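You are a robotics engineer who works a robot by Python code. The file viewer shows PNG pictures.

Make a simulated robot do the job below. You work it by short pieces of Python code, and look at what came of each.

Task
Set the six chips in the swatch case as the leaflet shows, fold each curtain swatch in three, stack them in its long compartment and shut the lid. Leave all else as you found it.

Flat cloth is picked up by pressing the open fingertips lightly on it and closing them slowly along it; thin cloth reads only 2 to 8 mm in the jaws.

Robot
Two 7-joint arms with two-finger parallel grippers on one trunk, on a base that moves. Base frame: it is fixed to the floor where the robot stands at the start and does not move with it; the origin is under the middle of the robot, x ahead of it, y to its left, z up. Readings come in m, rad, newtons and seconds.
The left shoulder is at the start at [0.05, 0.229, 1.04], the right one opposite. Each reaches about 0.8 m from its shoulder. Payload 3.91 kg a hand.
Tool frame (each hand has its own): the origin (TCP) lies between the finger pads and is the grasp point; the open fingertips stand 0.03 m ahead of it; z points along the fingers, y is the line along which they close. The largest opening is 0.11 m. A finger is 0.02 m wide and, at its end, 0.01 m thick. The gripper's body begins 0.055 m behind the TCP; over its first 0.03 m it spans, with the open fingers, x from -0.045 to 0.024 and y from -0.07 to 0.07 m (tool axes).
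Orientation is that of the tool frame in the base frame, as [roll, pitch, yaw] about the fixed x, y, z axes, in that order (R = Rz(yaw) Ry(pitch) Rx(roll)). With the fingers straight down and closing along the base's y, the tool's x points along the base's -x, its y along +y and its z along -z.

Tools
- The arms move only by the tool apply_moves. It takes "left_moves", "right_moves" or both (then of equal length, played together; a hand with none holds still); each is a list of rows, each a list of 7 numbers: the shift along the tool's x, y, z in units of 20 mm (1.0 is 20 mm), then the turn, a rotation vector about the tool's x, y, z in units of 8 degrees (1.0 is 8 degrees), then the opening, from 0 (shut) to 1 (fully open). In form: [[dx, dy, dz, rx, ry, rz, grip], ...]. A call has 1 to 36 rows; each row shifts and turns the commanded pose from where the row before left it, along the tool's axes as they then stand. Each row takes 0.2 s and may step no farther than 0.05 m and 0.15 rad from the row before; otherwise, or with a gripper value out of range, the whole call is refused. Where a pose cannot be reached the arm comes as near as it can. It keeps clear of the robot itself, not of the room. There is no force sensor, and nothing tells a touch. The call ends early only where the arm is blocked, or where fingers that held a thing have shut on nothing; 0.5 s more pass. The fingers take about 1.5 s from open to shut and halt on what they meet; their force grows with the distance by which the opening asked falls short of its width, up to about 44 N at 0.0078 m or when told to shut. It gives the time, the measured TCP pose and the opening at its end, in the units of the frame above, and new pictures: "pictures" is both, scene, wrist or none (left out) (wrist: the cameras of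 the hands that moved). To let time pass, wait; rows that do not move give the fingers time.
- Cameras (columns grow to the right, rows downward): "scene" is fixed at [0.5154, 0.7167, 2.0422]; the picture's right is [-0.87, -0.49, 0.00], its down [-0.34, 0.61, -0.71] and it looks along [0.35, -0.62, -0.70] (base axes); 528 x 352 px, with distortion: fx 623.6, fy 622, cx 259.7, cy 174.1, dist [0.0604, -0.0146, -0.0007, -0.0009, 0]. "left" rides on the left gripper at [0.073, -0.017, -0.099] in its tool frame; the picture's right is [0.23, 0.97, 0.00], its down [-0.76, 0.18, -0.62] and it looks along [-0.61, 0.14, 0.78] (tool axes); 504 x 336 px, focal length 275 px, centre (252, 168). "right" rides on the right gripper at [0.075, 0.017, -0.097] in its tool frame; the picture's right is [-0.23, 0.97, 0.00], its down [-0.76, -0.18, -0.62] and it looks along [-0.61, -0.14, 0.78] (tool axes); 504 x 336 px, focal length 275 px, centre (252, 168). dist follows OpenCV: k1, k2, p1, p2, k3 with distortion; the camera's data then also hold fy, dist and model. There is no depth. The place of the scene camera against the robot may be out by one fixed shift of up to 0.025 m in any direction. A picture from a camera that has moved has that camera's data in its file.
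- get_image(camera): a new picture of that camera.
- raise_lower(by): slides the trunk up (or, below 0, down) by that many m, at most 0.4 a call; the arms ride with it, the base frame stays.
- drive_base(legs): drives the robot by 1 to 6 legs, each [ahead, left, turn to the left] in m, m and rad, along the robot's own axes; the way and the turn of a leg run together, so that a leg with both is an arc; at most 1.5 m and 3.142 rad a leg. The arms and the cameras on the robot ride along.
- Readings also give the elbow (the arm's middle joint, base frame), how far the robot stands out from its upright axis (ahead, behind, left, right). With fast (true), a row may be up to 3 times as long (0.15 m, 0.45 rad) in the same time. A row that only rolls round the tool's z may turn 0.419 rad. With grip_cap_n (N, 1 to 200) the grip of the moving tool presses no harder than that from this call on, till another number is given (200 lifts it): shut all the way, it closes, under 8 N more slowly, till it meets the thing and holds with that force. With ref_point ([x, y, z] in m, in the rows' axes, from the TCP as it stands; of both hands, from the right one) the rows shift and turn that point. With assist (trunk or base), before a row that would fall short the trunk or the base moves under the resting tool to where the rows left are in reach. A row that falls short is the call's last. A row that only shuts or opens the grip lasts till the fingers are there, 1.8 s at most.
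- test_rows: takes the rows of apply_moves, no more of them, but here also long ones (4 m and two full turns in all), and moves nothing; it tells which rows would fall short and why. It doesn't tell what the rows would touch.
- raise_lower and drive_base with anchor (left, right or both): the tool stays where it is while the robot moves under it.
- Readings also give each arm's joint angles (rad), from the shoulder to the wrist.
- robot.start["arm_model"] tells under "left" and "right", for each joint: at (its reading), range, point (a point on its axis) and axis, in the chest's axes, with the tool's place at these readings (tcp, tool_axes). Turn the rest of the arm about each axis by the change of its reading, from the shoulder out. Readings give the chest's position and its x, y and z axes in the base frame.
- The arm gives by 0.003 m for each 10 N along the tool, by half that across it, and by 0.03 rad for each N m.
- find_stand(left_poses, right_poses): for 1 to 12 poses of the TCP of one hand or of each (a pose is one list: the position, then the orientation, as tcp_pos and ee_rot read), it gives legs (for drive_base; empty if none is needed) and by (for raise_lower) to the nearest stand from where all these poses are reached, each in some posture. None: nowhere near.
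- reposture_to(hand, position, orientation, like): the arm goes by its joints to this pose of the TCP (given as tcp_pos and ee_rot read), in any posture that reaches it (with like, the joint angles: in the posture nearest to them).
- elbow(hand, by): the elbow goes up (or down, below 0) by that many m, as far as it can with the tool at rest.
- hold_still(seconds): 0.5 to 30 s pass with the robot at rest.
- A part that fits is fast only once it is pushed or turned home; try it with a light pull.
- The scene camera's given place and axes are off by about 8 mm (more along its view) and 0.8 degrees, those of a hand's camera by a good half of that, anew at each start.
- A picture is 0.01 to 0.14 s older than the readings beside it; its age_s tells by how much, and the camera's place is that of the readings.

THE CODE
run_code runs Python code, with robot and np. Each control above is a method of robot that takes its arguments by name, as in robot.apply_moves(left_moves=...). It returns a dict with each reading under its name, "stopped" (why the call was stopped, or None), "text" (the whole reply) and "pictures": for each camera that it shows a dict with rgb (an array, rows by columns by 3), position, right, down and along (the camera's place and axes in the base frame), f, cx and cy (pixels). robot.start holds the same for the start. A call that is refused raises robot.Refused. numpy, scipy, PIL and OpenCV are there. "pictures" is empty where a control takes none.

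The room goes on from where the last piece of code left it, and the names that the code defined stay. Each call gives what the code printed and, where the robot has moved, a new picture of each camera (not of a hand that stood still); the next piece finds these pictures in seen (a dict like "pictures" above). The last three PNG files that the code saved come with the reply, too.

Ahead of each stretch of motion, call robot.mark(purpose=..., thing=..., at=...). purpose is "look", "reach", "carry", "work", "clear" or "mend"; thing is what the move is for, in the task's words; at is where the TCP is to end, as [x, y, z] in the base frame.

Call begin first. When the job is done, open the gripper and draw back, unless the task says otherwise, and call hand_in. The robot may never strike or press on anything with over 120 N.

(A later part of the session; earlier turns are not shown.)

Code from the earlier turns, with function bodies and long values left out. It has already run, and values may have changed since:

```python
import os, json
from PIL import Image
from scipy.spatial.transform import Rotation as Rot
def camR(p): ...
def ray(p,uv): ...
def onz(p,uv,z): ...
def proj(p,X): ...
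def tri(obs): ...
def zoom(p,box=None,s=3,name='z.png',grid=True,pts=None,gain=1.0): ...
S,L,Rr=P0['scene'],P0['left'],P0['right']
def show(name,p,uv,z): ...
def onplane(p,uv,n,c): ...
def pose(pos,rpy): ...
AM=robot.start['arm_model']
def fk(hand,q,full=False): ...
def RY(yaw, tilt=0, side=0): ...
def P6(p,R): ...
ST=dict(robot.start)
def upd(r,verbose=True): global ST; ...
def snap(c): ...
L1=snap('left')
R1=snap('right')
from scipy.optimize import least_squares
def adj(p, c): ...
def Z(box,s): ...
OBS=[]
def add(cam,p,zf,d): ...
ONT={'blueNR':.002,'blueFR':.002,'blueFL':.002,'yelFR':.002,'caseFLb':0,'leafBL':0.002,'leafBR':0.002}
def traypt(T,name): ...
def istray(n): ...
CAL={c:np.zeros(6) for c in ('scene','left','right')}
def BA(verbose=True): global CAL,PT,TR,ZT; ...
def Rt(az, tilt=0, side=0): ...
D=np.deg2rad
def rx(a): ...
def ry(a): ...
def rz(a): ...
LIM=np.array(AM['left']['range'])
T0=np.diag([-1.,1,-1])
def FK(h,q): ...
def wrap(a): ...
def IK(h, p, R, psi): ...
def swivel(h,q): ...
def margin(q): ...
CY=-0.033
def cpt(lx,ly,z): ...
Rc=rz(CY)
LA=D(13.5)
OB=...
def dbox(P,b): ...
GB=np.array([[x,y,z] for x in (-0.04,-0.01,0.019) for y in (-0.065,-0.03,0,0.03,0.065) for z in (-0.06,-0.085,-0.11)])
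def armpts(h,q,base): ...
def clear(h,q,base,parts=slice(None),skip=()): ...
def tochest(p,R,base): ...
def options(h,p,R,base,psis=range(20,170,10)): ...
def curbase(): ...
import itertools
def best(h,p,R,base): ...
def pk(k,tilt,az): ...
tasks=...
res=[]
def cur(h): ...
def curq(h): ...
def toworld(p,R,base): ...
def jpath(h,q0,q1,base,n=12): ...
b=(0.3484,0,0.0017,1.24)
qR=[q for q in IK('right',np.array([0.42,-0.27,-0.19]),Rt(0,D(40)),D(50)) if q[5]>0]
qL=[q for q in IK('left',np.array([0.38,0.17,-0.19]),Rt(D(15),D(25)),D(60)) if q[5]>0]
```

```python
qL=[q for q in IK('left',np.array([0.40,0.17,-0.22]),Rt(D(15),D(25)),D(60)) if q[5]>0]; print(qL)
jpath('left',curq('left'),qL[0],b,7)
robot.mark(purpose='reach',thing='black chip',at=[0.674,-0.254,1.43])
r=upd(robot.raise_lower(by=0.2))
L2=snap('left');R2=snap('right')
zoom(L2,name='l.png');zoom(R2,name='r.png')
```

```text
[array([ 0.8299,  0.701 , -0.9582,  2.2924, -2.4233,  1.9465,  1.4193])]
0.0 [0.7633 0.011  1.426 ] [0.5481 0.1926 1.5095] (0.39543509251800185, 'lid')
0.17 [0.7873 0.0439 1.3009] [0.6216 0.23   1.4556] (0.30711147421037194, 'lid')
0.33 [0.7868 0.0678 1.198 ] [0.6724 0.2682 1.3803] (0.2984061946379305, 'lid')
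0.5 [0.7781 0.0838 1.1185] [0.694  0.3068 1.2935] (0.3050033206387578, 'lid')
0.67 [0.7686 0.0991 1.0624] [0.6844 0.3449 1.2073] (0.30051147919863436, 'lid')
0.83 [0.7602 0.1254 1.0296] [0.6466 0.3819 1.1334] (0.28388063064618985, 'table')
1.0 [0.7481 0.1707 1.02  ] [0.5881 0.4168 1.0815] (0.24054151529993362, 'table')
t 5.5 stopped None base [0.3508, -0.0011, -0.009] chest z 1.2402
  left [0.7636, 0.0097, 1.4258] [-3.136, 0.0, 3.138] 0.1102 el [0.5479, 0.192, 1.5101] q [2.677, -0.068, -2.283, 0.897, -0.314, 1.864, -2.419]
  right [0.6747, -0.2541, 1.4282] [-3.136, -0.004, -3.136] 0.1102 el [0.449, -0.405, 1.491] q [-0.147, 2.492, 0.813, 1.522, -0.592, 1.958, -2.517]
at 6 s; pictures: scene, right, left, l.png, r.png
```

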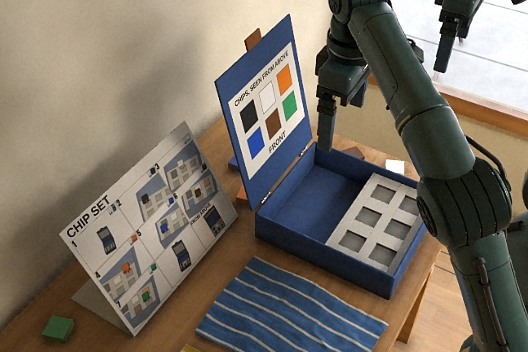

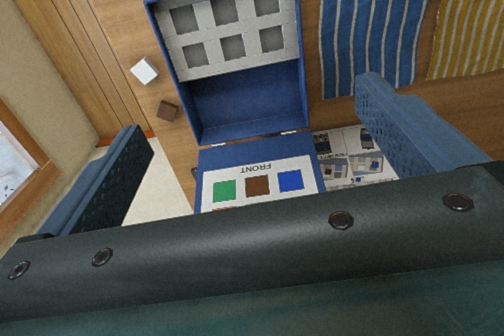

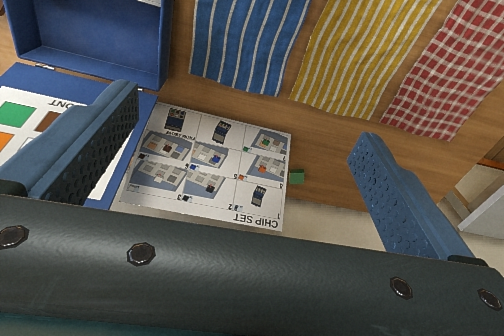

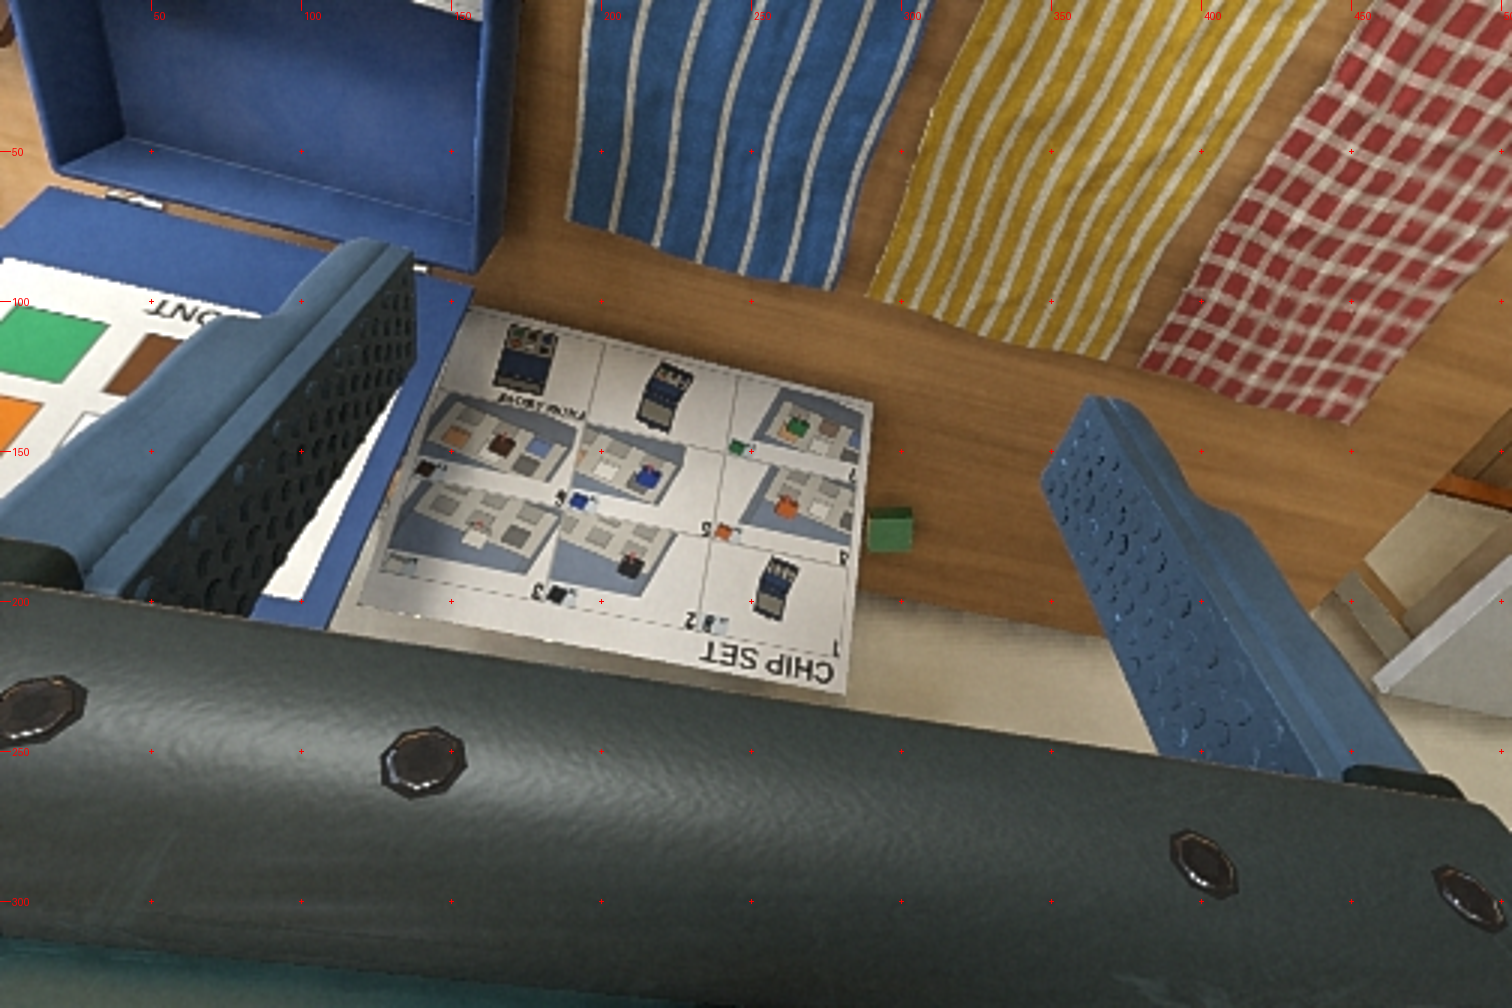

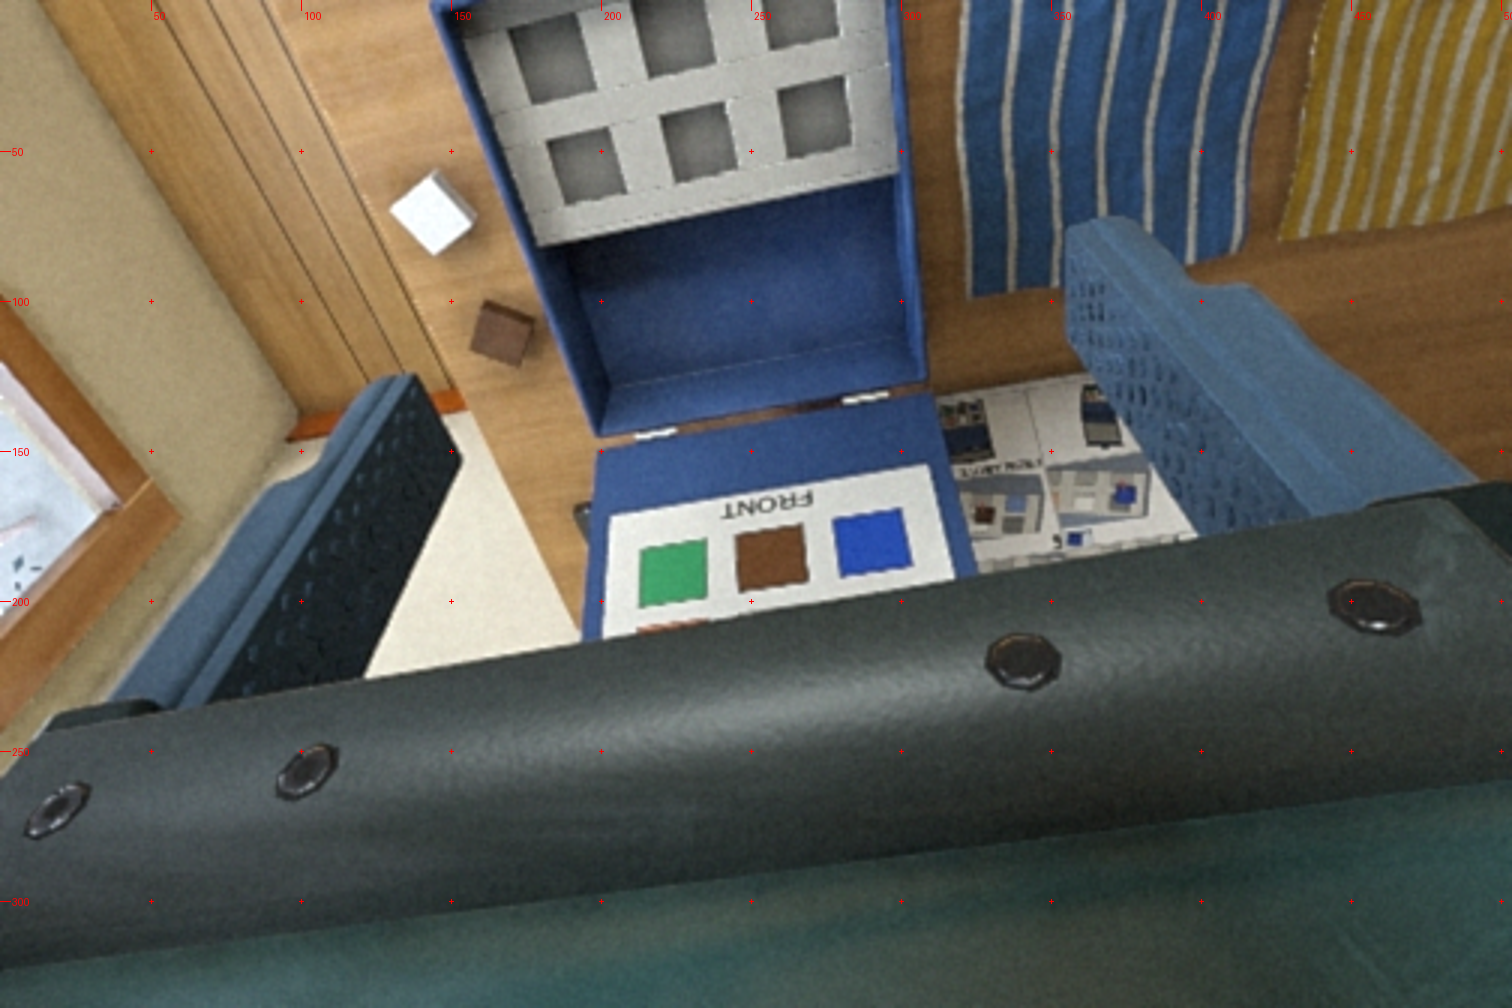

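```python
def repost(h,q):
    f=FK(h,q); p,R=toworld(f[3],f[4],curbase())
    return upd(robot.reposture_to(hand=h,position=[float(x) for x in p],orientation=[float(x) for x in Rot.from_matrix(R).as_euler('xyz')],like=[float(x) for x in q]))
robot.mark(purpose='reach',thing='black chip',at=[0.769,-0.269,1.05])
r=repost('right',qR[0])
robot.mark(purpose='reach',thing='white chip',at=[0.748,0.17,1.02])
r=repost('left',qL[0])
print(r['stands out'])
L3=snap('left');R3=snap('right')
zoom(L3,name='l.png');zoom(R3,name='r.png')
```

```text
t 10.1 stopped None base [0.3508, -0.0011, -0.009] chest z 1.2404
  left [0.7633, 0.0095, 1.4262] [-3.138, 0.0, 3.138] 0.1102 el [0.5479, 0.192, 1.5101] q [2.677, -0.068, -2.283, 0.895, -0.314, 1.866, -2.419]
  right [0.7693, -0.2691, 1.0504] [3.137, -0.7, 0.002] 0.1102 el [0.472, -0.4821, 1.0761] q [0.321, 0.974, -0.34, 2.409, -2.499, 1.557, 0.831]
t 15.1 stopped None base [0.3508, -0.0011, -0.009] chest z 1.2399
  left [0.7485, 0.171, 1.0201] [-3.14, -0.438, 0.264] 0.1102 el [0.596, 0.4281, 1.1069] q [0.937, 0.754, -1.073, 2.295, -2.358, 1.881, 1.496]
  right [0.7692, -0.2693, 1.0501] [3.137, -0.7, 0.003] 0.1102 el [0.472, -0.4821, 1.075] q [0.321, 0.972, -0.339, 2.409, -2.498, 1.559, 0.829]
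[0.45, 0.3, 0.5, 0.55]
at 15 s; pictures: scene, right, left, l.png, r.png
```

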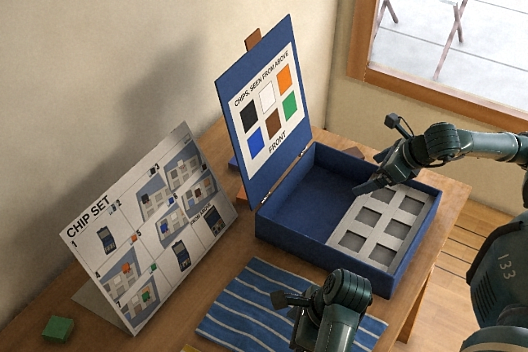

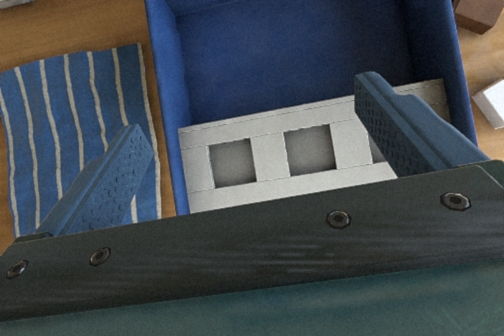

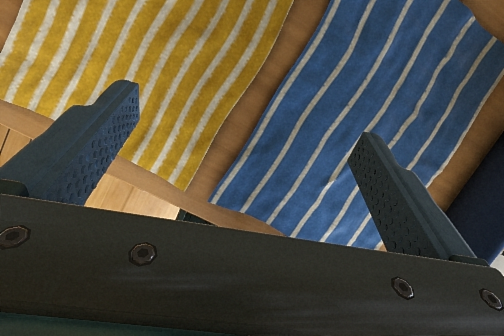

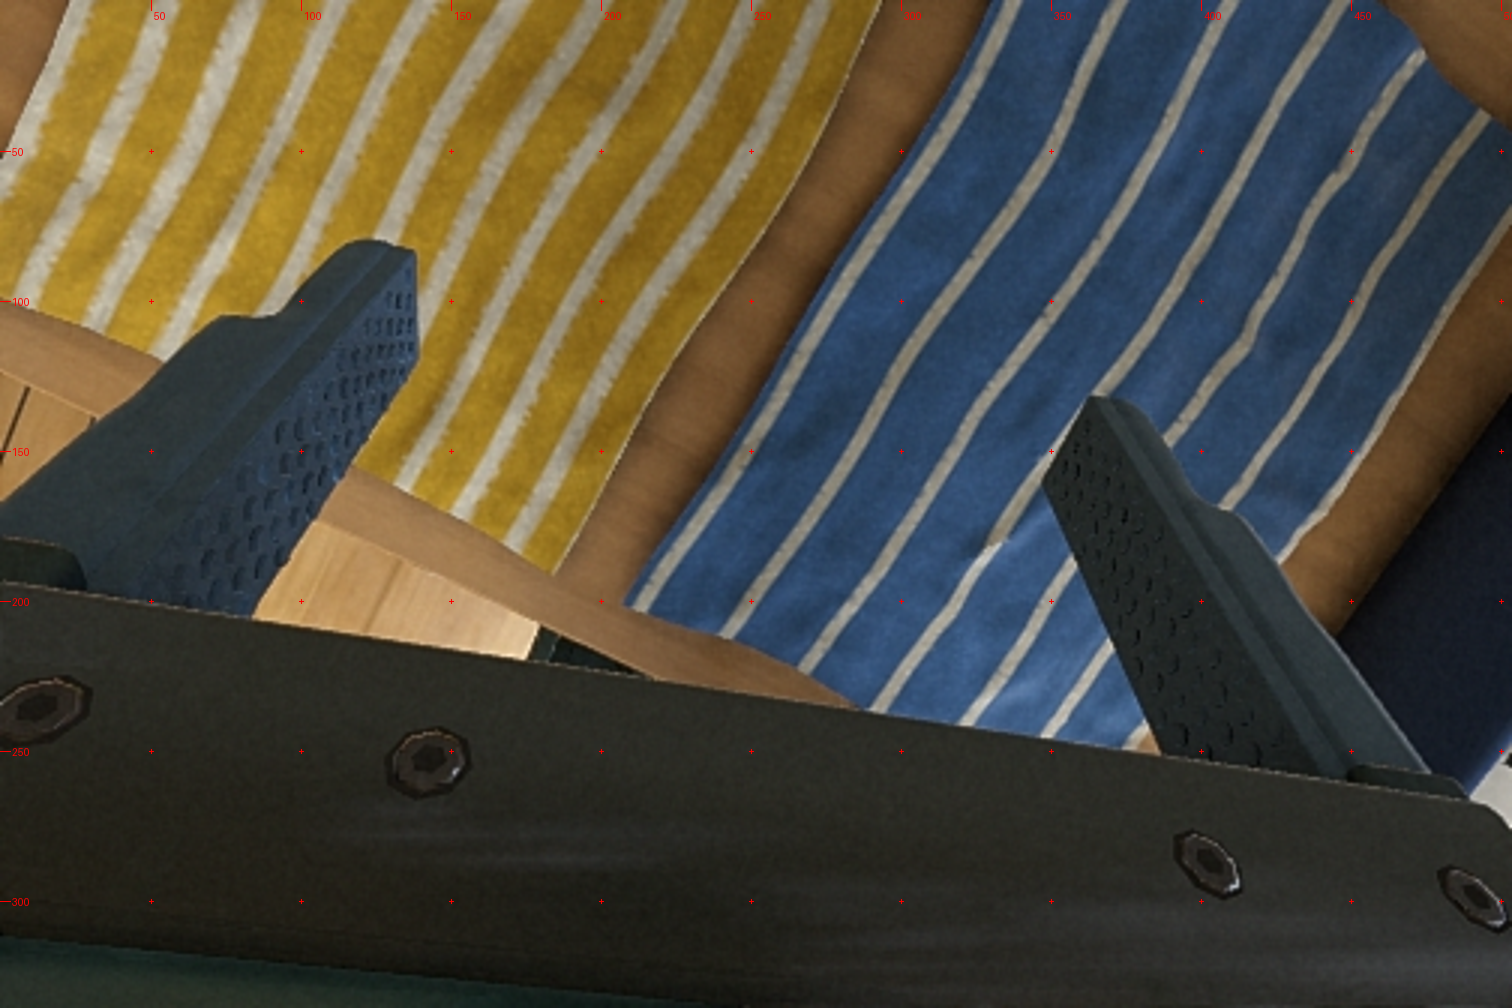

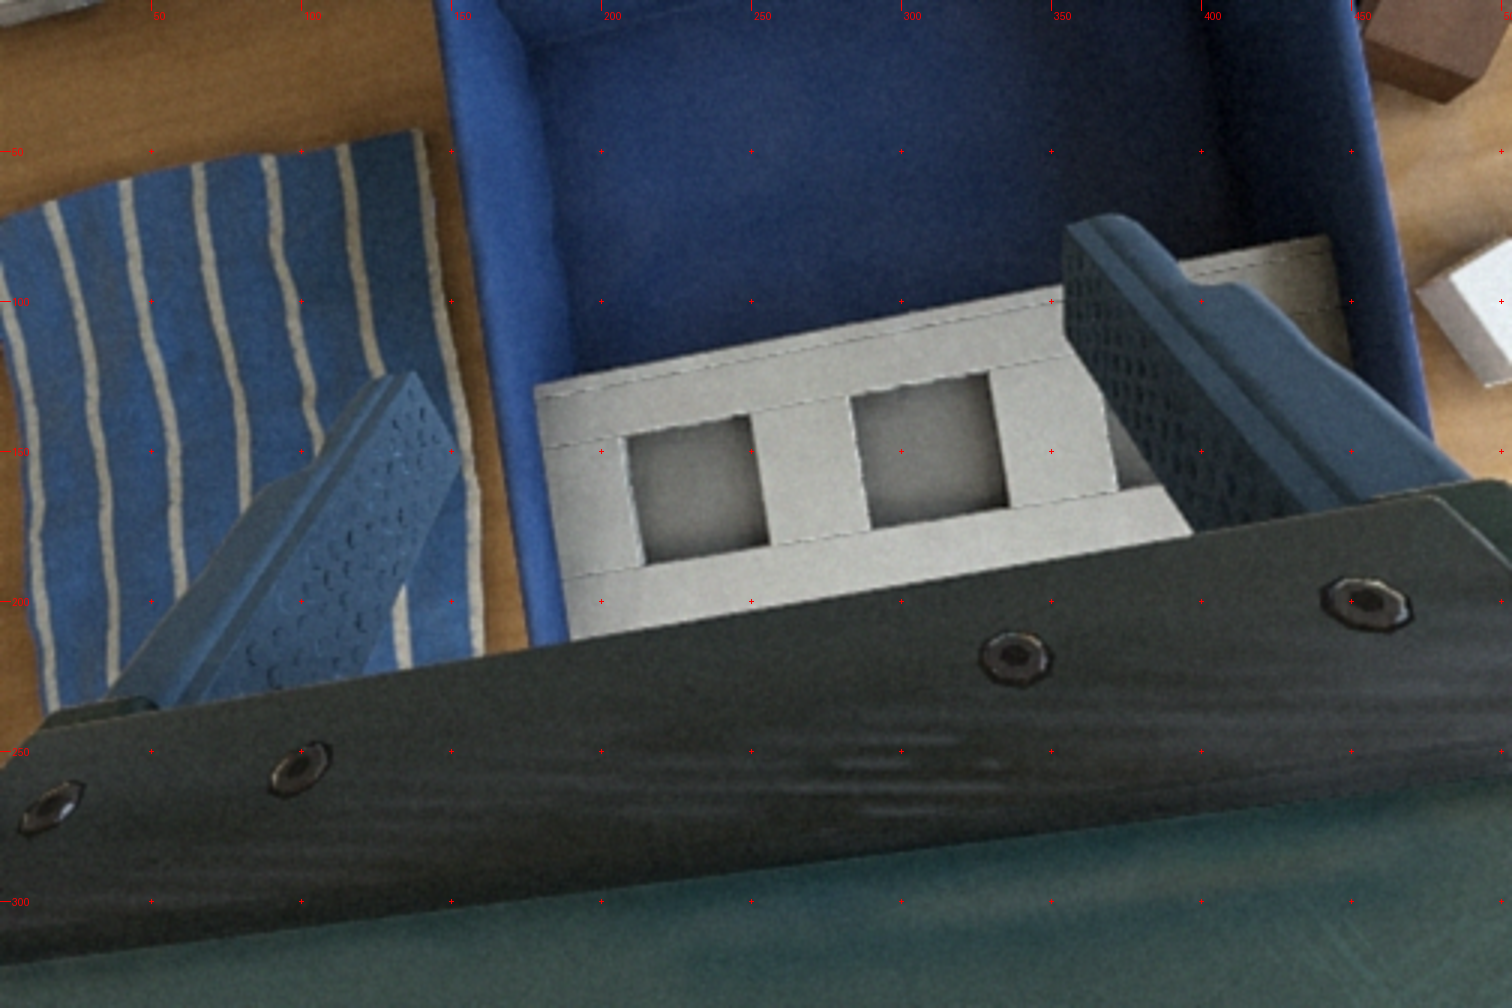

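```python
zoom(R3,(165,70,400,215),6,name='r.png',gain=1.1)
zoom(R2,(80,0,330,200),6,name='r2.png',gain=1.2)
zoom(L2,(170,50,470,240),5,name='l.png',gain=1.2)
```

```text
at 15 s; pictures: r.png, r2.png, l.png
```

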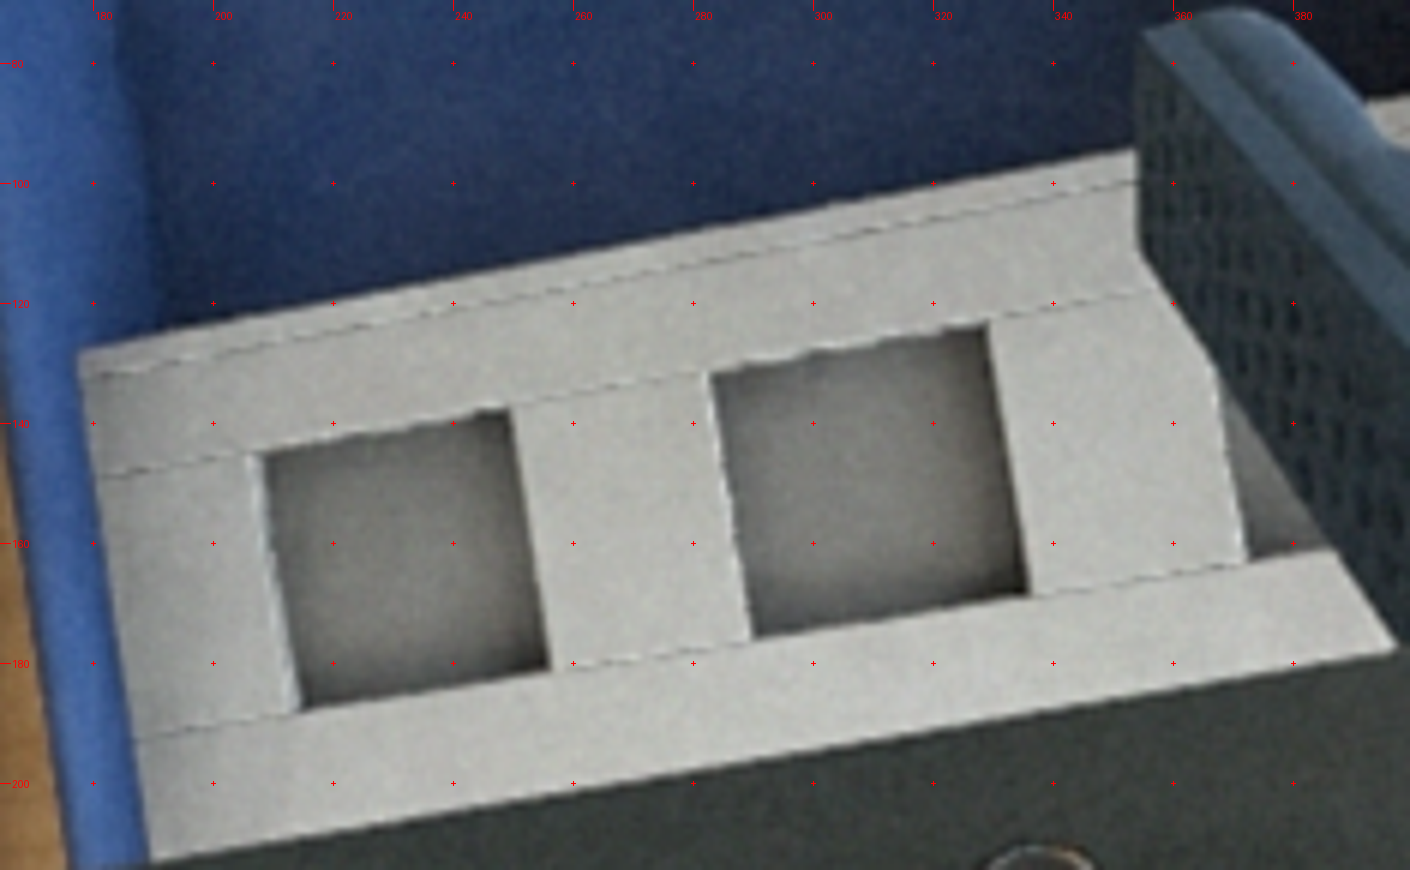

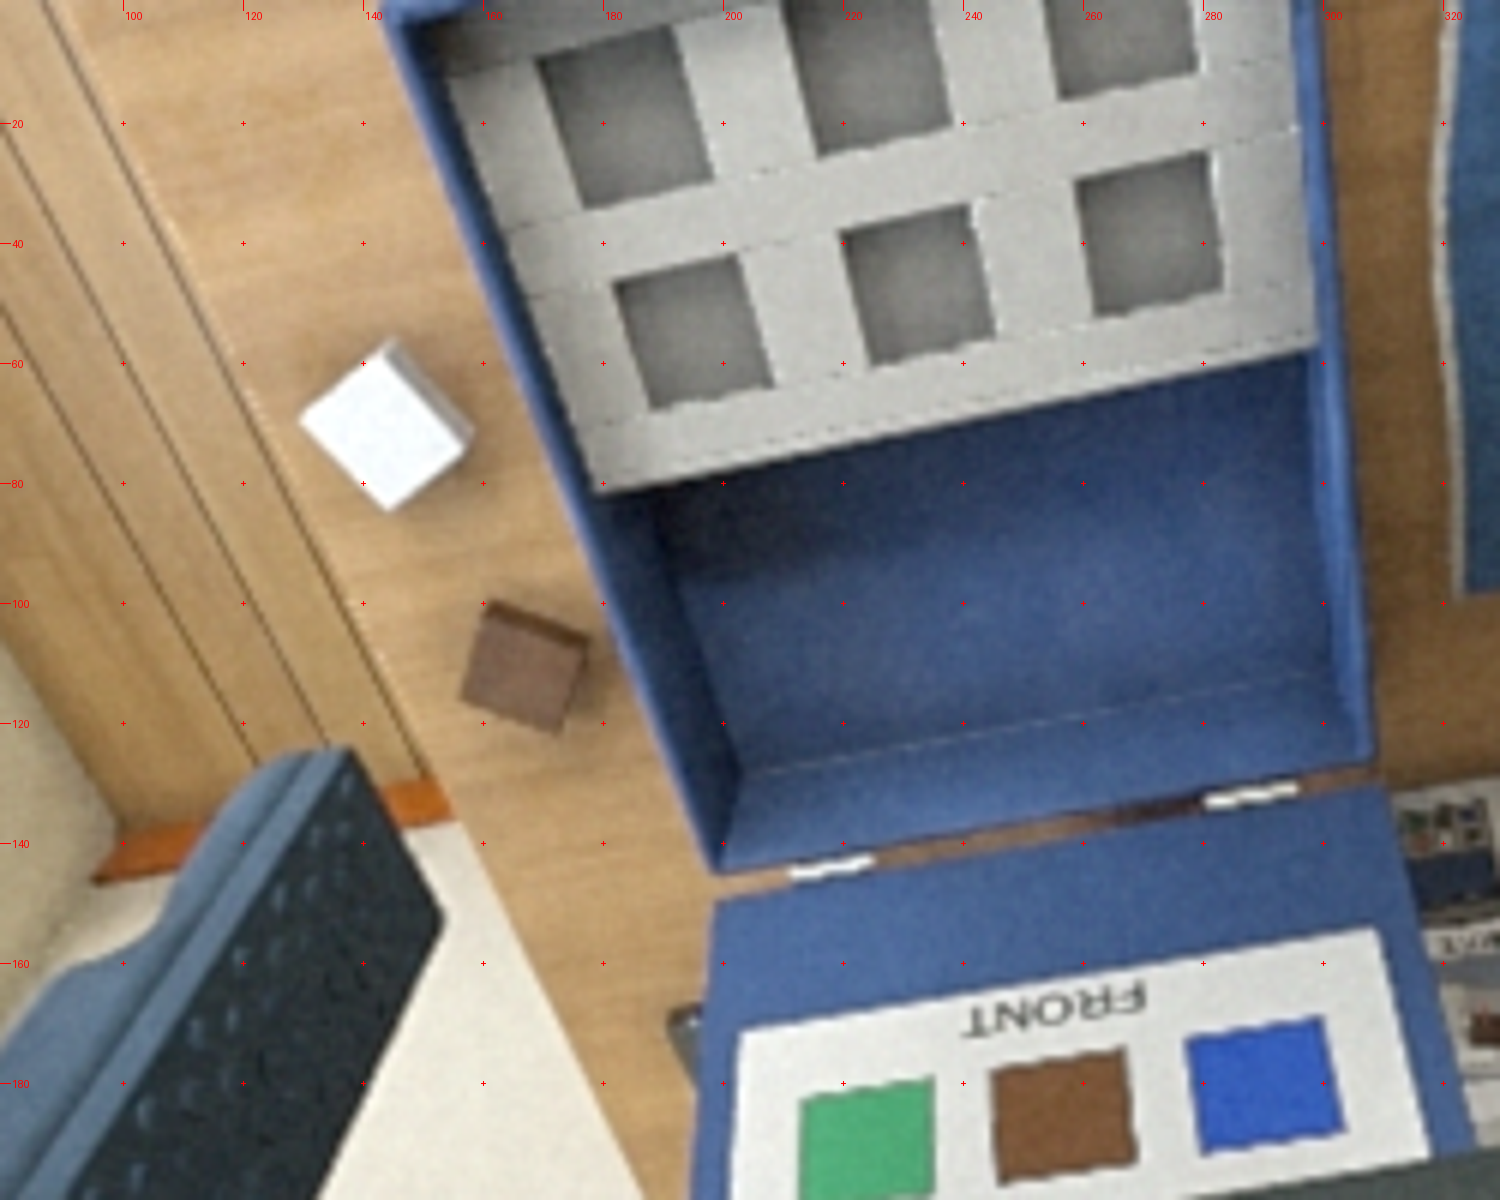

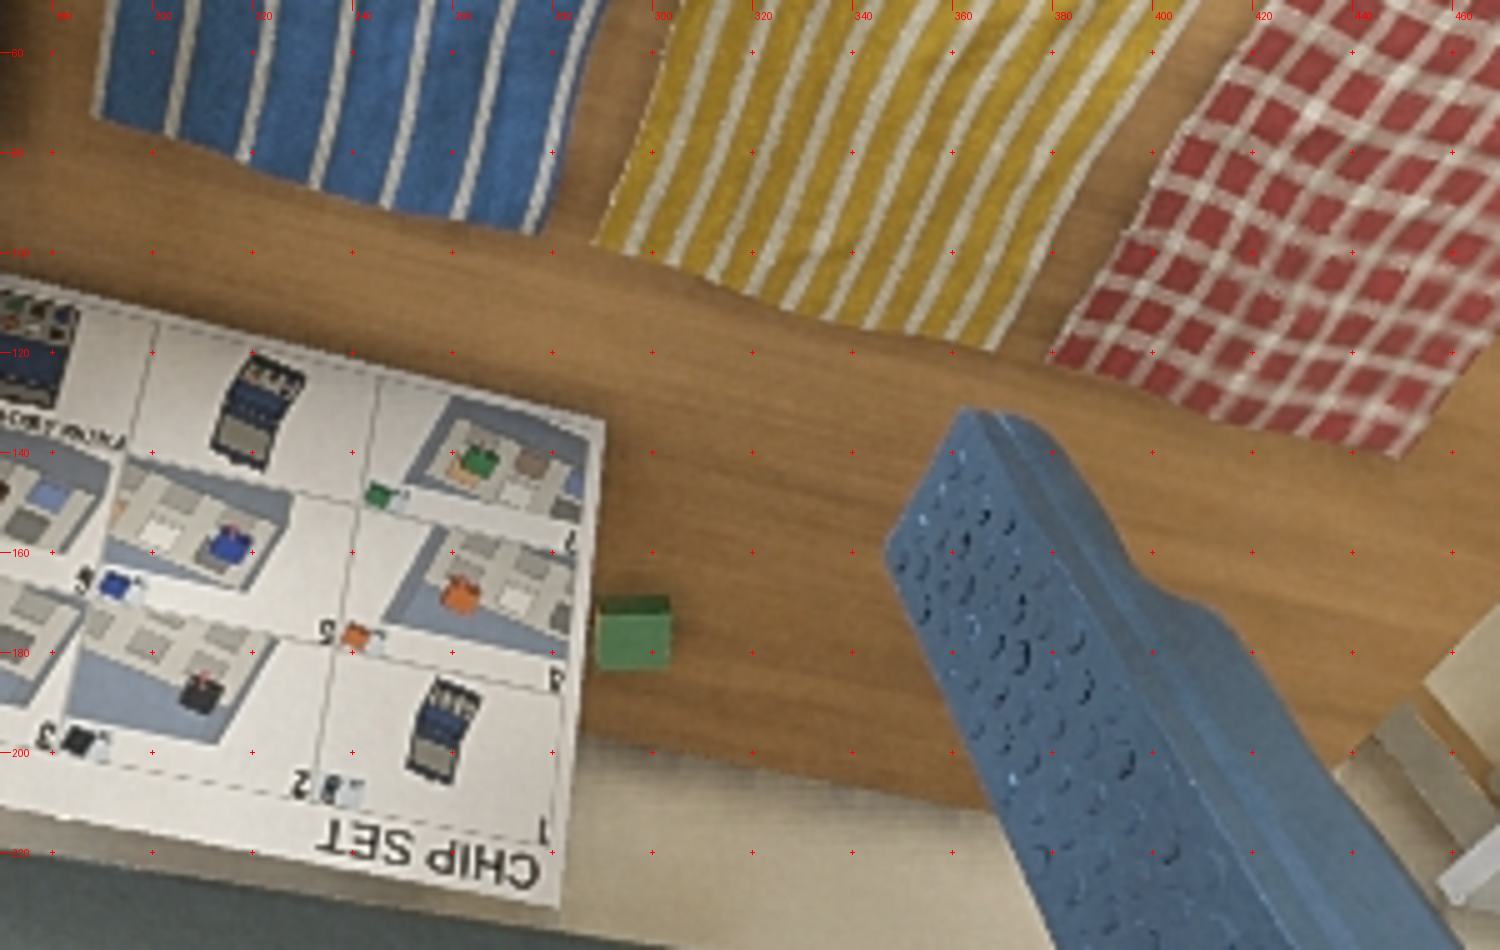

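```python
add('right',R3,Z((165,70),6),{'BL.bl':(246,453),'BL.br':(510,406),'BL.fr':(553,670),'BL.fl':(285,713),'BM.bl':(701,373),'BM.br':(988,321),'BM.fr':(1031,594),'BM.fl':(744,638),'BR.fl':(1244,563),'trayBL':(77,351)})
add('right',R3,Z((0,0),3),{'blueFR':(421,128),'trayBR':(1328,235)})
add('right',R2,Z((80,0),6),{'FR.fr':(535,59),'FR.fl':(676,24),'FR.br':(585,211),'FR.bl':(716,180),'FM.br':(818,159),'FM.bl':(955,128),'FL.br':(1060,102),'FL.bl':(1203,71),'BR.fr':(611,281),'BR.fl':(738,252),'BR.br':(652,413),'BR.bl':(776,386),
 'BM.fr':(838,231),'BM.fl':(972,201),'BM.br':(872,368),'BM.bl':(999,341),'BL.fr':(1074,180),'BL.fl':(1213,149),'BL.br':(1095,319),'BL.bl':(1229,291),'trayBR':(597,495),'trayBL':(1316,345),'white1':(298,417),'white2':(388,513),'blueFR':(1454,595),'caseBRt':(713,875),'caseBLt':(1378,760),'lidBR':(716,902),'lidBL':(1383,785),'brown1':(459,700),'brown2':(559,735),'labBR':(740,1032),'labBL':(1377,927)})
add('right',R1,Z((95,0),6),{'trayBL':(1321,546)})
add('right',R1,Z((70,70),8),{'lidBR':(930,1035),'brown2':(682,744)})
add('scene',S,Z((210,120),6),{'lidBR':(616,108),'lidBL':(250,548),'brown1':(877,157),'labBL':(238,362)})
add('scene',S,Z((0,0),3),{'labBR':(916,349),'leafTL':(177,702),'labTL':(684,304)})
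add('left',L2,Z((170,50),5),{'blueFR':(90,117),'blueFL':(545,235),'yelFR':(590,244),'yelFL':(993,352),'redFR':(1043,360),'redFL':(1399,459),'leafBL':(605,421),'leafTL':(559,907),'green1':(668,669)})
add('left',L2,Z((0,0),3),{'caseBRt':(52,173),'caseBLt':(478,273),'lidBR':(50,185),'lidBL':(473,289),'labTL':(300,600)})
add('left',L1,Z((0,0),3),{'redFR':(1223,485),'redFL':(1477,552)})
add('left',L3,Z((0,0),3),{'blueNL':(622,604),'yelNR':(553,575)})
add('left',L,Z((0,0),3),{'blueNL':(881,393),'yelNR':(924,399)})
ONT.update({k:.002 for k in ('yelFL','redFR','redFL','blueNL','yelNR')})
BA()
def C(c,p): return adj(p,CAL[c])
print('skirt',onz(C('right',R2),Z((80,0),6)(435,775),0),onz(C('right',R2),Z((80,0),6)(120,830),0),'wall',onz(C('right',R2),(15,0),0))
print('table back',onz(C('left',L2),(290,198),ZT),onz(C('left',L2),(365,211.5),ZT))
print('black',[onz(C('right',R2),Z((80,0),6)(*uv),0.8) for uv in [(668,1028),(694,1085),(698,1018)]])
print('base corner',onz(C('left',L3),(180,208),0.25),onz(C('left',L3),(217,225),0.25))
```

```text
cal {'scene': array([ 0.0017,  0.0132,  0.0198, -0.0039,  0.0048, -0.0063]), 'left': array([-0.0001,  0.0027,  0.0022, -0.0012,  0.0064,  0.0015]), 'right': array([ 0.0021,  0.0107,  0.0007, -0.0012,  0.0074,  0.0118])}
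tray [ 0.7338 -0.3142  0.8525 -0.0336  0.0772  0.0913  0.0518] table 0.7903702417089687
blueFL [0.9915 0.1393 0.7927]
blueFR [ 0.9816 -0.1118  0.7923]
blueNL [0.6356 0.1579 0.7925]
blueNR [ 0.6255 -0.0913  0.7924]
brown1 [ 0.9154 -0.5896  0.8069]
brown2 [ 0.9442 -0.55    0.8068]
caseBLt [ 1.0094 -0.166   0.8755]
caseBRt [ 1.0007 -0.481   0.8742]
caseFLb [ 0.6468 -0.1547  0.7904]
caseFRt [ 0.6376 -0.4664  0.8768]
green1 [1.2683 0.3102 0.8132]
labBL [ 1.0359 -0.1842  0.9644]
labBR [ 1.0272 -0.4639  0.9636]
labTL [ 1.0918 -0.1893  1.1758]
leafBL [1.0999 0.2127 0.7925]
leafBR [ 1.0821 -0.202   0.7924]
leafTL [1.2485 0.2055 1.0506]
lidBL [ 1.0205 -0.1664  0.8808]
lidBR [ 1.0082 -0.4808  0.8824]
redFL [1.0148 0.7099 0.7924]
redFR [1.0002 0.4545 0.7923]
trayBL [ 0.8297 -0.1678  0.8526]
trayBR [ 0.8198 -0.4669  0.8542]
white1 [ 0.7737 -0.5961  0.8087]
white2 [ 0.8206 -0.5784  0.8087]
yelFL [1.0023 0.4232 0.7924]
yelFR [0.9908 0.1722 0.7918]
yelNR [0.6347 0.1904 0.7922]
rms 0.6380668958542189 [('right', 'BL.fr', array([-2.8,  0.2])), ('right', 'BM.br', array([-3. ,  0.8]))]
per pic [[-0.0009  0.0008 -0.0017 -0.0001 -0.0003 -0.0005]
 [ 0.0002  0.0009  0.0003 -0.0033  0.0002 -0.0005]
 [ 0.0003  0.001   0.001  -0.0025  0.0009 -0.0006]
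 [ 0.0005 -0.0003 -0.0005  0.0007  0.0016  0.0002]
 [ 0.0036 -0.0006  0.0007  0.0022  0.0025  0.0012]
 [-0.0006 -0.0004  0.0003  0.0003 -0.001   0.001 ]
 [ 0.0006 -0.0005  0.0002  0.0016  0.0007  0.0006]
 [-0.0033  0.0002 -0.0003 -0.0004 -0.0029  0.0001]]
skirt [ 1.3356 -1.0448  0.    ] [ 1.32   -1.4059  0.    ] wall [ 0.5387 -1.3639  0.    ]
table back [1.3698 0.2977 0.7904] [1.3744 0.6056 0.7904]
black [array([ 1.1379, -0.5673,  0.8   ]), array([ 1.1818, -0.568 ,  0.8   ]), array([ 1.1349, -0.5482,  0.8   ])]
base corner [0.3768 0.1654 0.25  ] [0.3714 0.0258 0.25  ]
at 15 s; pictures: none, as the robot has not moved
```

```python
def toolcam(h,p=None,st=None):
    # camera in the tool frame, as a picture dict
    st=st or robot.start; p=p or st['pictures'][h]
    tp=np.array(st[h+'_tcp_pos']);R=Rot.from_euler('xyz',st[h+'_ee_rot']).as_matrix()
    q=dict(p); q['position']=R.T@(p['position']-tp)
    for k in ('right','down','along'): q[k]=R.T@p[k]
    return q
TC={h:toolcam(h) for h in ('left','right')}
for h,p in (('right',R3),('left',L3)):
    print(h,{k:TC[h][k] for k in ('position','right','down','along')})
    X=np.array([[x,y,0.03] for y in (-0.055,0.055) for x in (0.01,-0.01)])
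    print(proj(TC[h],X),proj(adj(TC[h],CAL[h]),X))
def two(p,b1,b2,s,name,gain=1.5):
    zoom(p,b1,s,'a.png',gain=gain);a=Image.open('a.png').copy();zoom(p,b2,s,'a.png',gain=gain);b=Image.open('a.png').copy()
    im=Image.new('RGB',(a.width+b.width,max(a.height,b.height)));im.paste(a,(0,0));im.paste(b,(a.width,0));im.save(name);os.remove('a.png')
two(R2,(100,105,180,185),(335,55,415,135),10,'r.png'); two(L3,(90,65,170,145),(330,115,410,195),10,'l.png')
```

```text
right {'position': array([ 0.076 ,  0.0179, -0.0968]), 'right': array([-0.2276,  0.9738, -0.0012]), 'down': array([-0.7616, -0.1787, -0.6229]), 'along': array([-0.6067, -0.1408,  0.7823])}
[[148.6147 139.1927]
 [164.1295 167.302 ]
 [356.7438  95.4804]
 [356.6252 130.1968]] [[141.2756 120.0928]
 [157.6449 149.7409]
 [349.5794  71.7361]
 [350.1906 108.4197]]
left {'position': array([ 0.0731, -0.0176, -0.098 ]), 'right': array([0.227 , 0.9739, 0.0003]), 'down': array([-0.7619,  0.1777, -0.6228]), 'along': array([-0.6067,  0.1411,  0.7823])}
[[147.067   88.6944]
 [147.2265 124.2041]
 [356.4834 133.1784]
 [340.8254 161.9044]] [[143.3214  81.3022]
 [143.6888 118.071 ]
 [356.233  127.2201]
 [340.3185 156.73  ]]
at 15 s; pictures: r.png, l.png
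```

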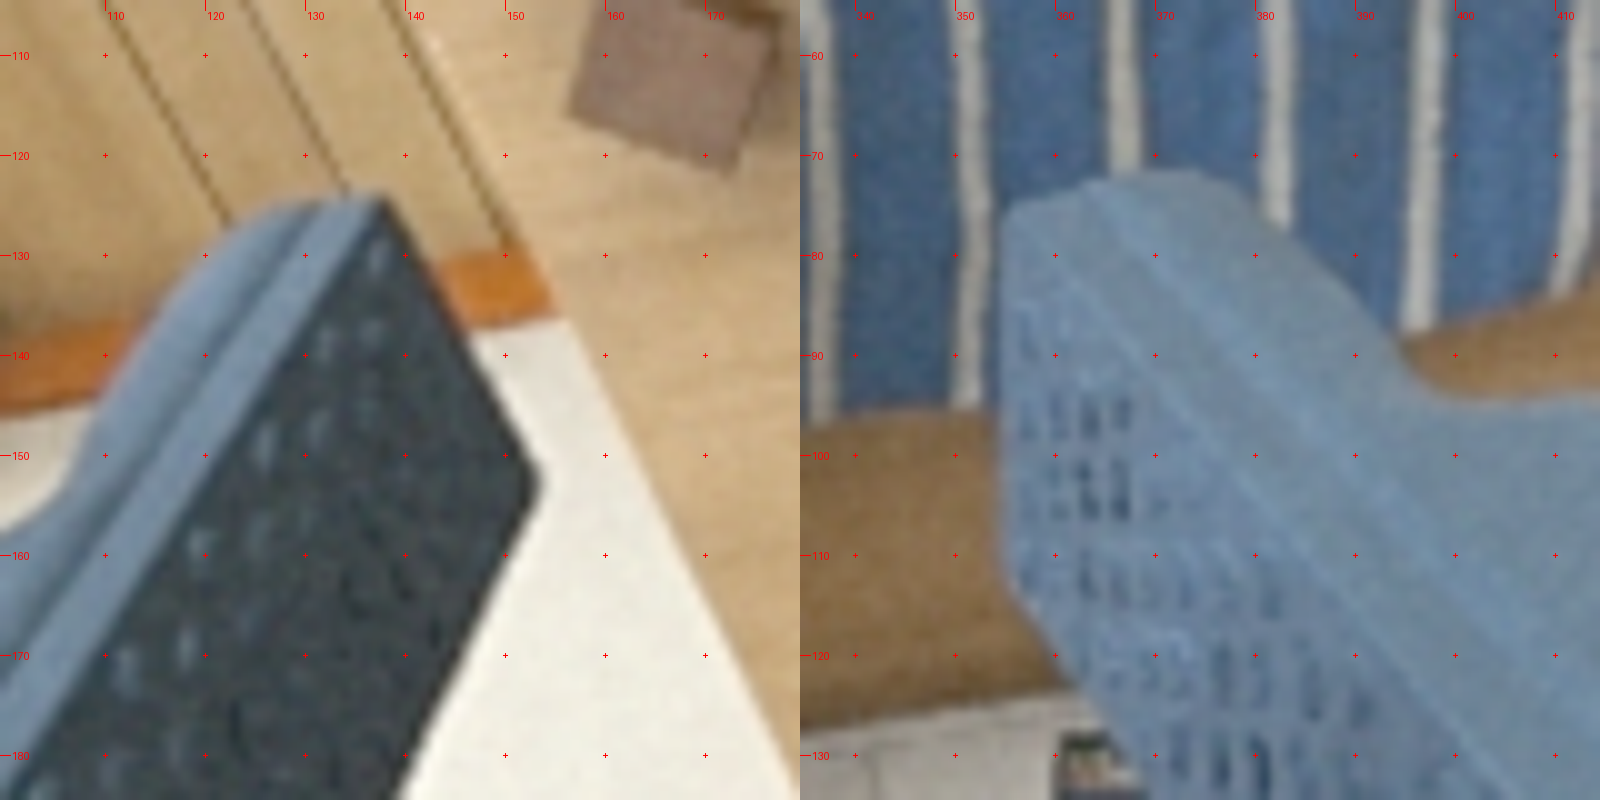

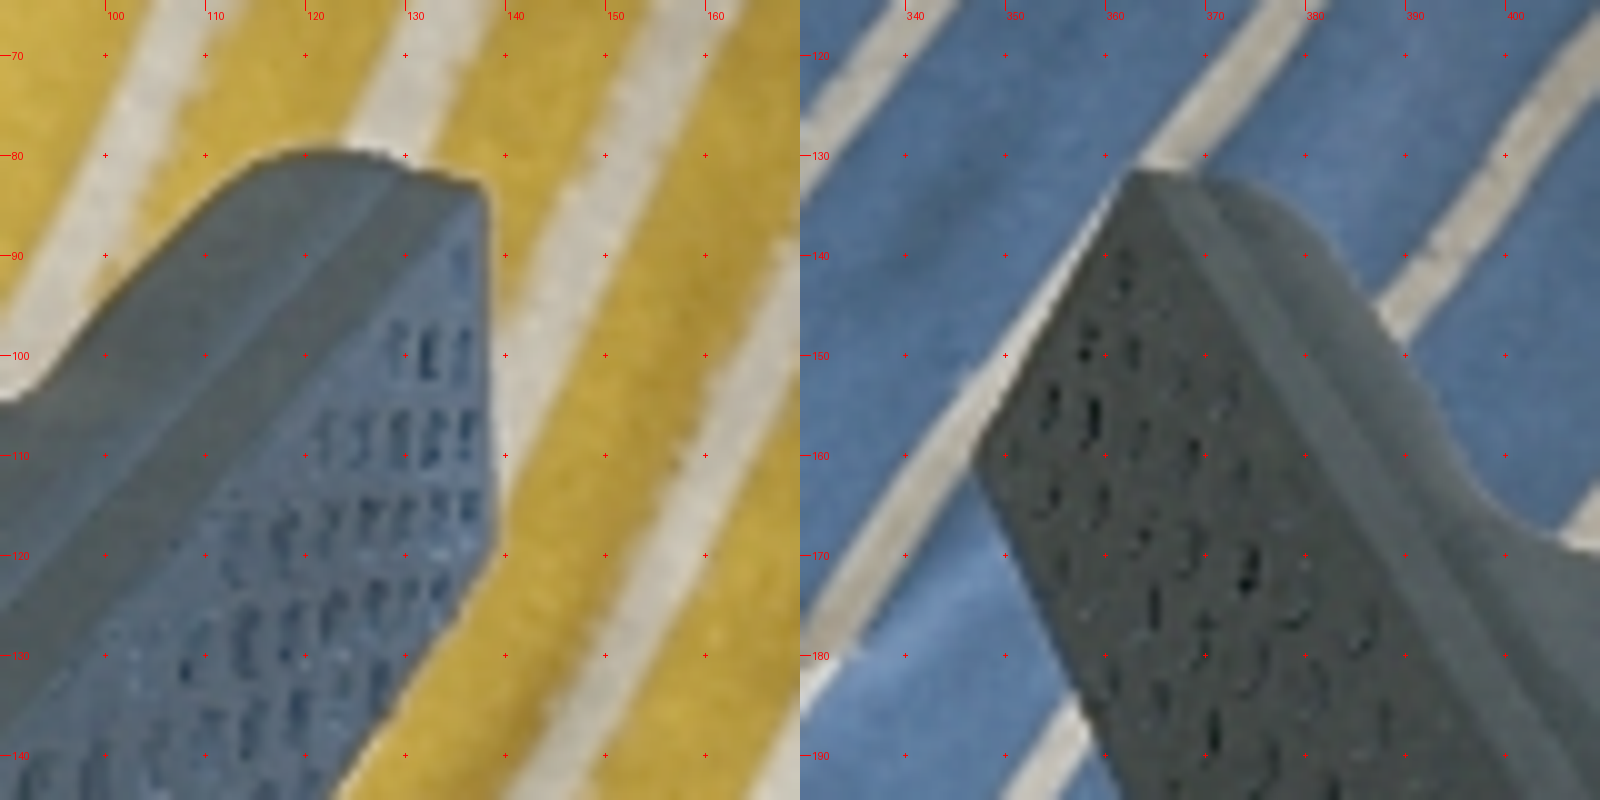

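```python
for h,p in (('right',R3),('left',L3)):
    t=toolcam(h,p,ST); print(h,t['position'],t['along'],t['right'])
    TC[h]['position']=(t['position']+TC[h]['position']+np.array([0.075,0.017,-0.097] if h=='right' else [0.073,-0.017,-0.099]))/3
TIPS={'right':np.array([(137.8,124),(153.8,153),(354.5,75.3),(354.4,112)]),'left':np.array([(138,83),(139.3,119),(362.5,131.3),(346.7,160.5)])}
def BA(verbose=True):
    global CAL,TR,PT,ZT,TIPP,PICC
    names=sorted({o[2] for o in OBS if not istray(o[2])})
    pics=[]
    for o in OBS:
        if o[0]!='scene' and not any(o[1] is p for p in pics): pics.append(o[1])
    pi=[next((i for i,p in enumerate(pics) if p is o[1]),-1) for o in OBS]
    x0=[0]*18+[0.74,-0.33,0.84,-0.03,0.08,0.09,0.055,0.785]
    for n in names:
        ob=[(o[1],o[3]) for o in OBS if o[2]==n]; x0+=list(PT[n]) if n in PT else (list(tri(ob)[0]) if len(ob)>1 else list(onz(*ob[0],0.8)))
    k0=len(x0); x0+=[0]*(6*len(pics))+[0.055,0.03,0.01]
    ci={'scene':0,'left':6,'right':12}
    groups={}
    for i,(o,j) in enumerate(zip(OBS,pi)): groups.setdefault((o[0],j),[]).append(i)
    UV=np.array([o[3] for o in OBS]); W=np.array([0.4 if istray(o[2]) else 0.7 for o in OBS])[:,None]
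    def res(x):
        X=np.array([traypt(x[18:25],o[2]) if istray(o[2]) else x[26+3*names.index(o[2]):29+3*names.index(o[2])] for o in OBS]); E=np.zeros((len(OBS),2))
        for (cam,j),idx in groups.items():
            c=x[ci[cam]:ci[cam]+6].copy()
            if j>=0: c=c+x[k0+6*j:k0+6*j+6]
            E[idx]=proj(adj(OBS[idx[0]][1],c),X[idx])-UV[idx]
        out=list((E/W).ravel())
        out+=list(x[0:3]/0.018)+list(x[3:6]/0.012)
        for i in (6,12): out+=list(x[i:i+3]/0.005)+list(x[i+3:i+6]/0.008)
        for j in range(len(pics)): out+=list(x[k0+6*j:k0+6*j+3]/0.002)+list(x[k0+6*j+3:k0+6*j+6]/0.003)
        for n,dz in ONT.items():
            if n in names: out.append((x[26+3*names.index(n)+2]-x[25]-dz)/0.001)
        g,tz,w=x[-3:]; XT=np.array([[a,y,tz] for y in (-g,g) for a in (w,-w)])
        for h in ('left','right'): out+=list((proj(adj(TC[h],x[ci[h]:ci[h]+6]),XT)-TIPS[h]).ravel()/0.7)
        out+=[(g-0.0555)/0.001,(tz-0.0295)/0.001,(w-0.01)/0.0005]
        return np.array(out)
    s=least_squares(res,np.array(x0,float),loss='soft_l1',f_scale=2,x_scale=0.01); x=s.x
    CAL={c:x[i:i+6] for c,i in ci.items()}; TR=x[18:25]; ZT=x[25]; PT={n:x[26+3*i:29+3*i] for i,n in enumerate(names)}; TIPP=x[-3:]; PICC=x[k0:-3].reshape(-1,6)
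    print('cal',CAL);print('tray',TR,'table',ZT,'tips',TIPP)
    if verbose:
        for n in names: print(n,PT[n])
        r=s.fun[:2*len(OBS)].reshape(-1,2); print('rms',np.sqrt((r**2).mean()),[(o[0],o[2],rr.round(1)) for o,rr in zip(OBS,r) if np.abs(rr).max()>2.5])
        print('per pic',PICC); print(s.fun[-19:])
BA()
print('skirt',onz(C('right',R2),Z((80,0),6)(435,775),0),onz(C('right',R2),Z((80,0),6)(120,830),0),'wall',onz(C('right',R2),(15,0),0))
print('table back',onz(C('left',L2),(290,198),ZT),onz(C('left',L2),(365,211.5),ZT))
Sc=C('scene',S);zc=ZT+0.018
print('orange',[onz(Sc,uv,zc) for uv in [(235.5,197),(242,184.5),(246,198.7)]])
print('blue',[onz(Sc,uv,zc) for uv in [(227.5,162),(234,154.5),(237,165)]])
```

```text
right [ 0.0742  0.0167 -0.0974] [-0.6076 -0.1413  0.7816] [-0.228   0.9736 -0.0012]
left [ 0.0731 -0.0163 -0.0979] [-0.6076  0.1416  0.7815] [ 0.2268  0.9739 -0.0001]
cal {'scene': array([ 0.0037,  0.017 ,  0.0216, -0.0031,  0.0024, -0.0082]), 'left': array([-0.0015,  0.0007,  0.0069, -0.0012,  0.0073, -0.0007]), 'right': array([ 0.0025,  0.0073,  0.0029, -0.0039,  0.0083,  0.0084])}
tray [ 0.7354 -0.3145  0.8487 -0.0305  0.0773  0.0913  0.0519] table 0.7862881802177653 tips [0.0558 0.029  0.0096]
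blueFL [0.9922 0.1398 0.7887]
blueFR [ 0.9828 -0.1114  0.7883]
blueNL [0.6364 0.1574 0.7884]
blueNR [ 0.6265 -0.0918  0.7884]
brown1 [ 0.9183 -0.5899  0.8031]
brown2 [ 0.9469 -0.5499  0.8039]
caseBLt [ 1.0106 -0.1654  0.8725]
caseBRt [ 1.0032 -0.4806  0.8707]
caseFLb [ 0.6482 -0.1551  0.7864]
caseFRt [ 0.6396 -0.4671  0.873 ]
green1 [1.269  0.3115 0.8085]
labBL [ 1.0372 -0.1833  0.961 ]
labBR [ 1.0296 -0.4635  0.9601]
labTL [ 1.0931 -0.1883  1.1722]
leafBL [1.1004 0.2134 0.7884]
leafBR [ 1.0837 -0.2013  0.7883]
leafTL [1.2494 0.2067 1.0462]
lidBL [ 1.0219 -0.1658  0.8772]
lidBR [ 1.0108 -0.4805  0.8789]
redFL [1.0139 0.7097 0.7883]
redFR [1.     0.4546 0.7883]
trayBL [ 0.8309 -0.1677  0.8488]
trayBR [ 0.8221 -0.4671  0.8504]
white1 [ 0.7765 -0.597   0.8049]
white2 [ 0.8234 -0.579   0.8049]
yelFL [1.0022 0.4233 0.7883]
yelFR [0.9915 0.1728 0.7877]
yelNR [0.6355 0.1898 0.788 ]
rms 0.6403890780879334 [('right', 'BL.fr', array([-2.5,  0.3])), ('right', 'BM.br', array([-2.8,  0.7]))]
per pic [[-0.0011  0.0019 -0.0008 -0.0001  0.     -0.0001]
 [-0.0003  0.0019  0.0011 -0.0027 -0.0007  0.0003]
 [ 0.0007  0.0014  0.0009 -0.0018  0.0006 -0.0006]
 [ 0.0014 -0.0004 -0.0011  0.0004  0.0021  0.0003]
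 [ 0.0034  0.0002  0.002   0.0016  0.0021  0.0019]
 [-0.0007 -0.0001  0.0008 -0.0003 -0.0006  0.0014]
 [ 0.0015 -0.0004 -0.0004  0.0015  0.0011  0.0003]
 [-0.0025  0.0006 -0.0005 -0.0005 -0.0019  0.    ]]
[ 0.5405 -0.4633 -0.315   0.6176  0.2018 -0.0223 -0.693  -0.1787 -0.2961
  0.4578  0.1778  0.2949 -0.0477 -0.0128  0.1697 -1.0337  0.3428 -0.4907
 -0.7401]
skirt [ 1.3402 -1.0445  0.    ] [ 1.3261 -1.406   0.    ] wall [ 0.5448 -1.3651  0.    ]
table back [1.3701 0.2974 0.7863] [1.3738 0.6048 0.7863]
orange [array([ 1.1146, -0.2431,  0.8043]), array([ 1.1231, -0.2915,  0.8043]), array([ 1.0873, -0.2516,  0.8043])]
blue [array([ 1.203 , -0.3471,  0.8043]), array([ 1.2031, -0.3825,  0.8043]), array([ 1.1738, -0.3499,  0.8043])]
at 15 s; pictures: none, as the robot has not moved
```

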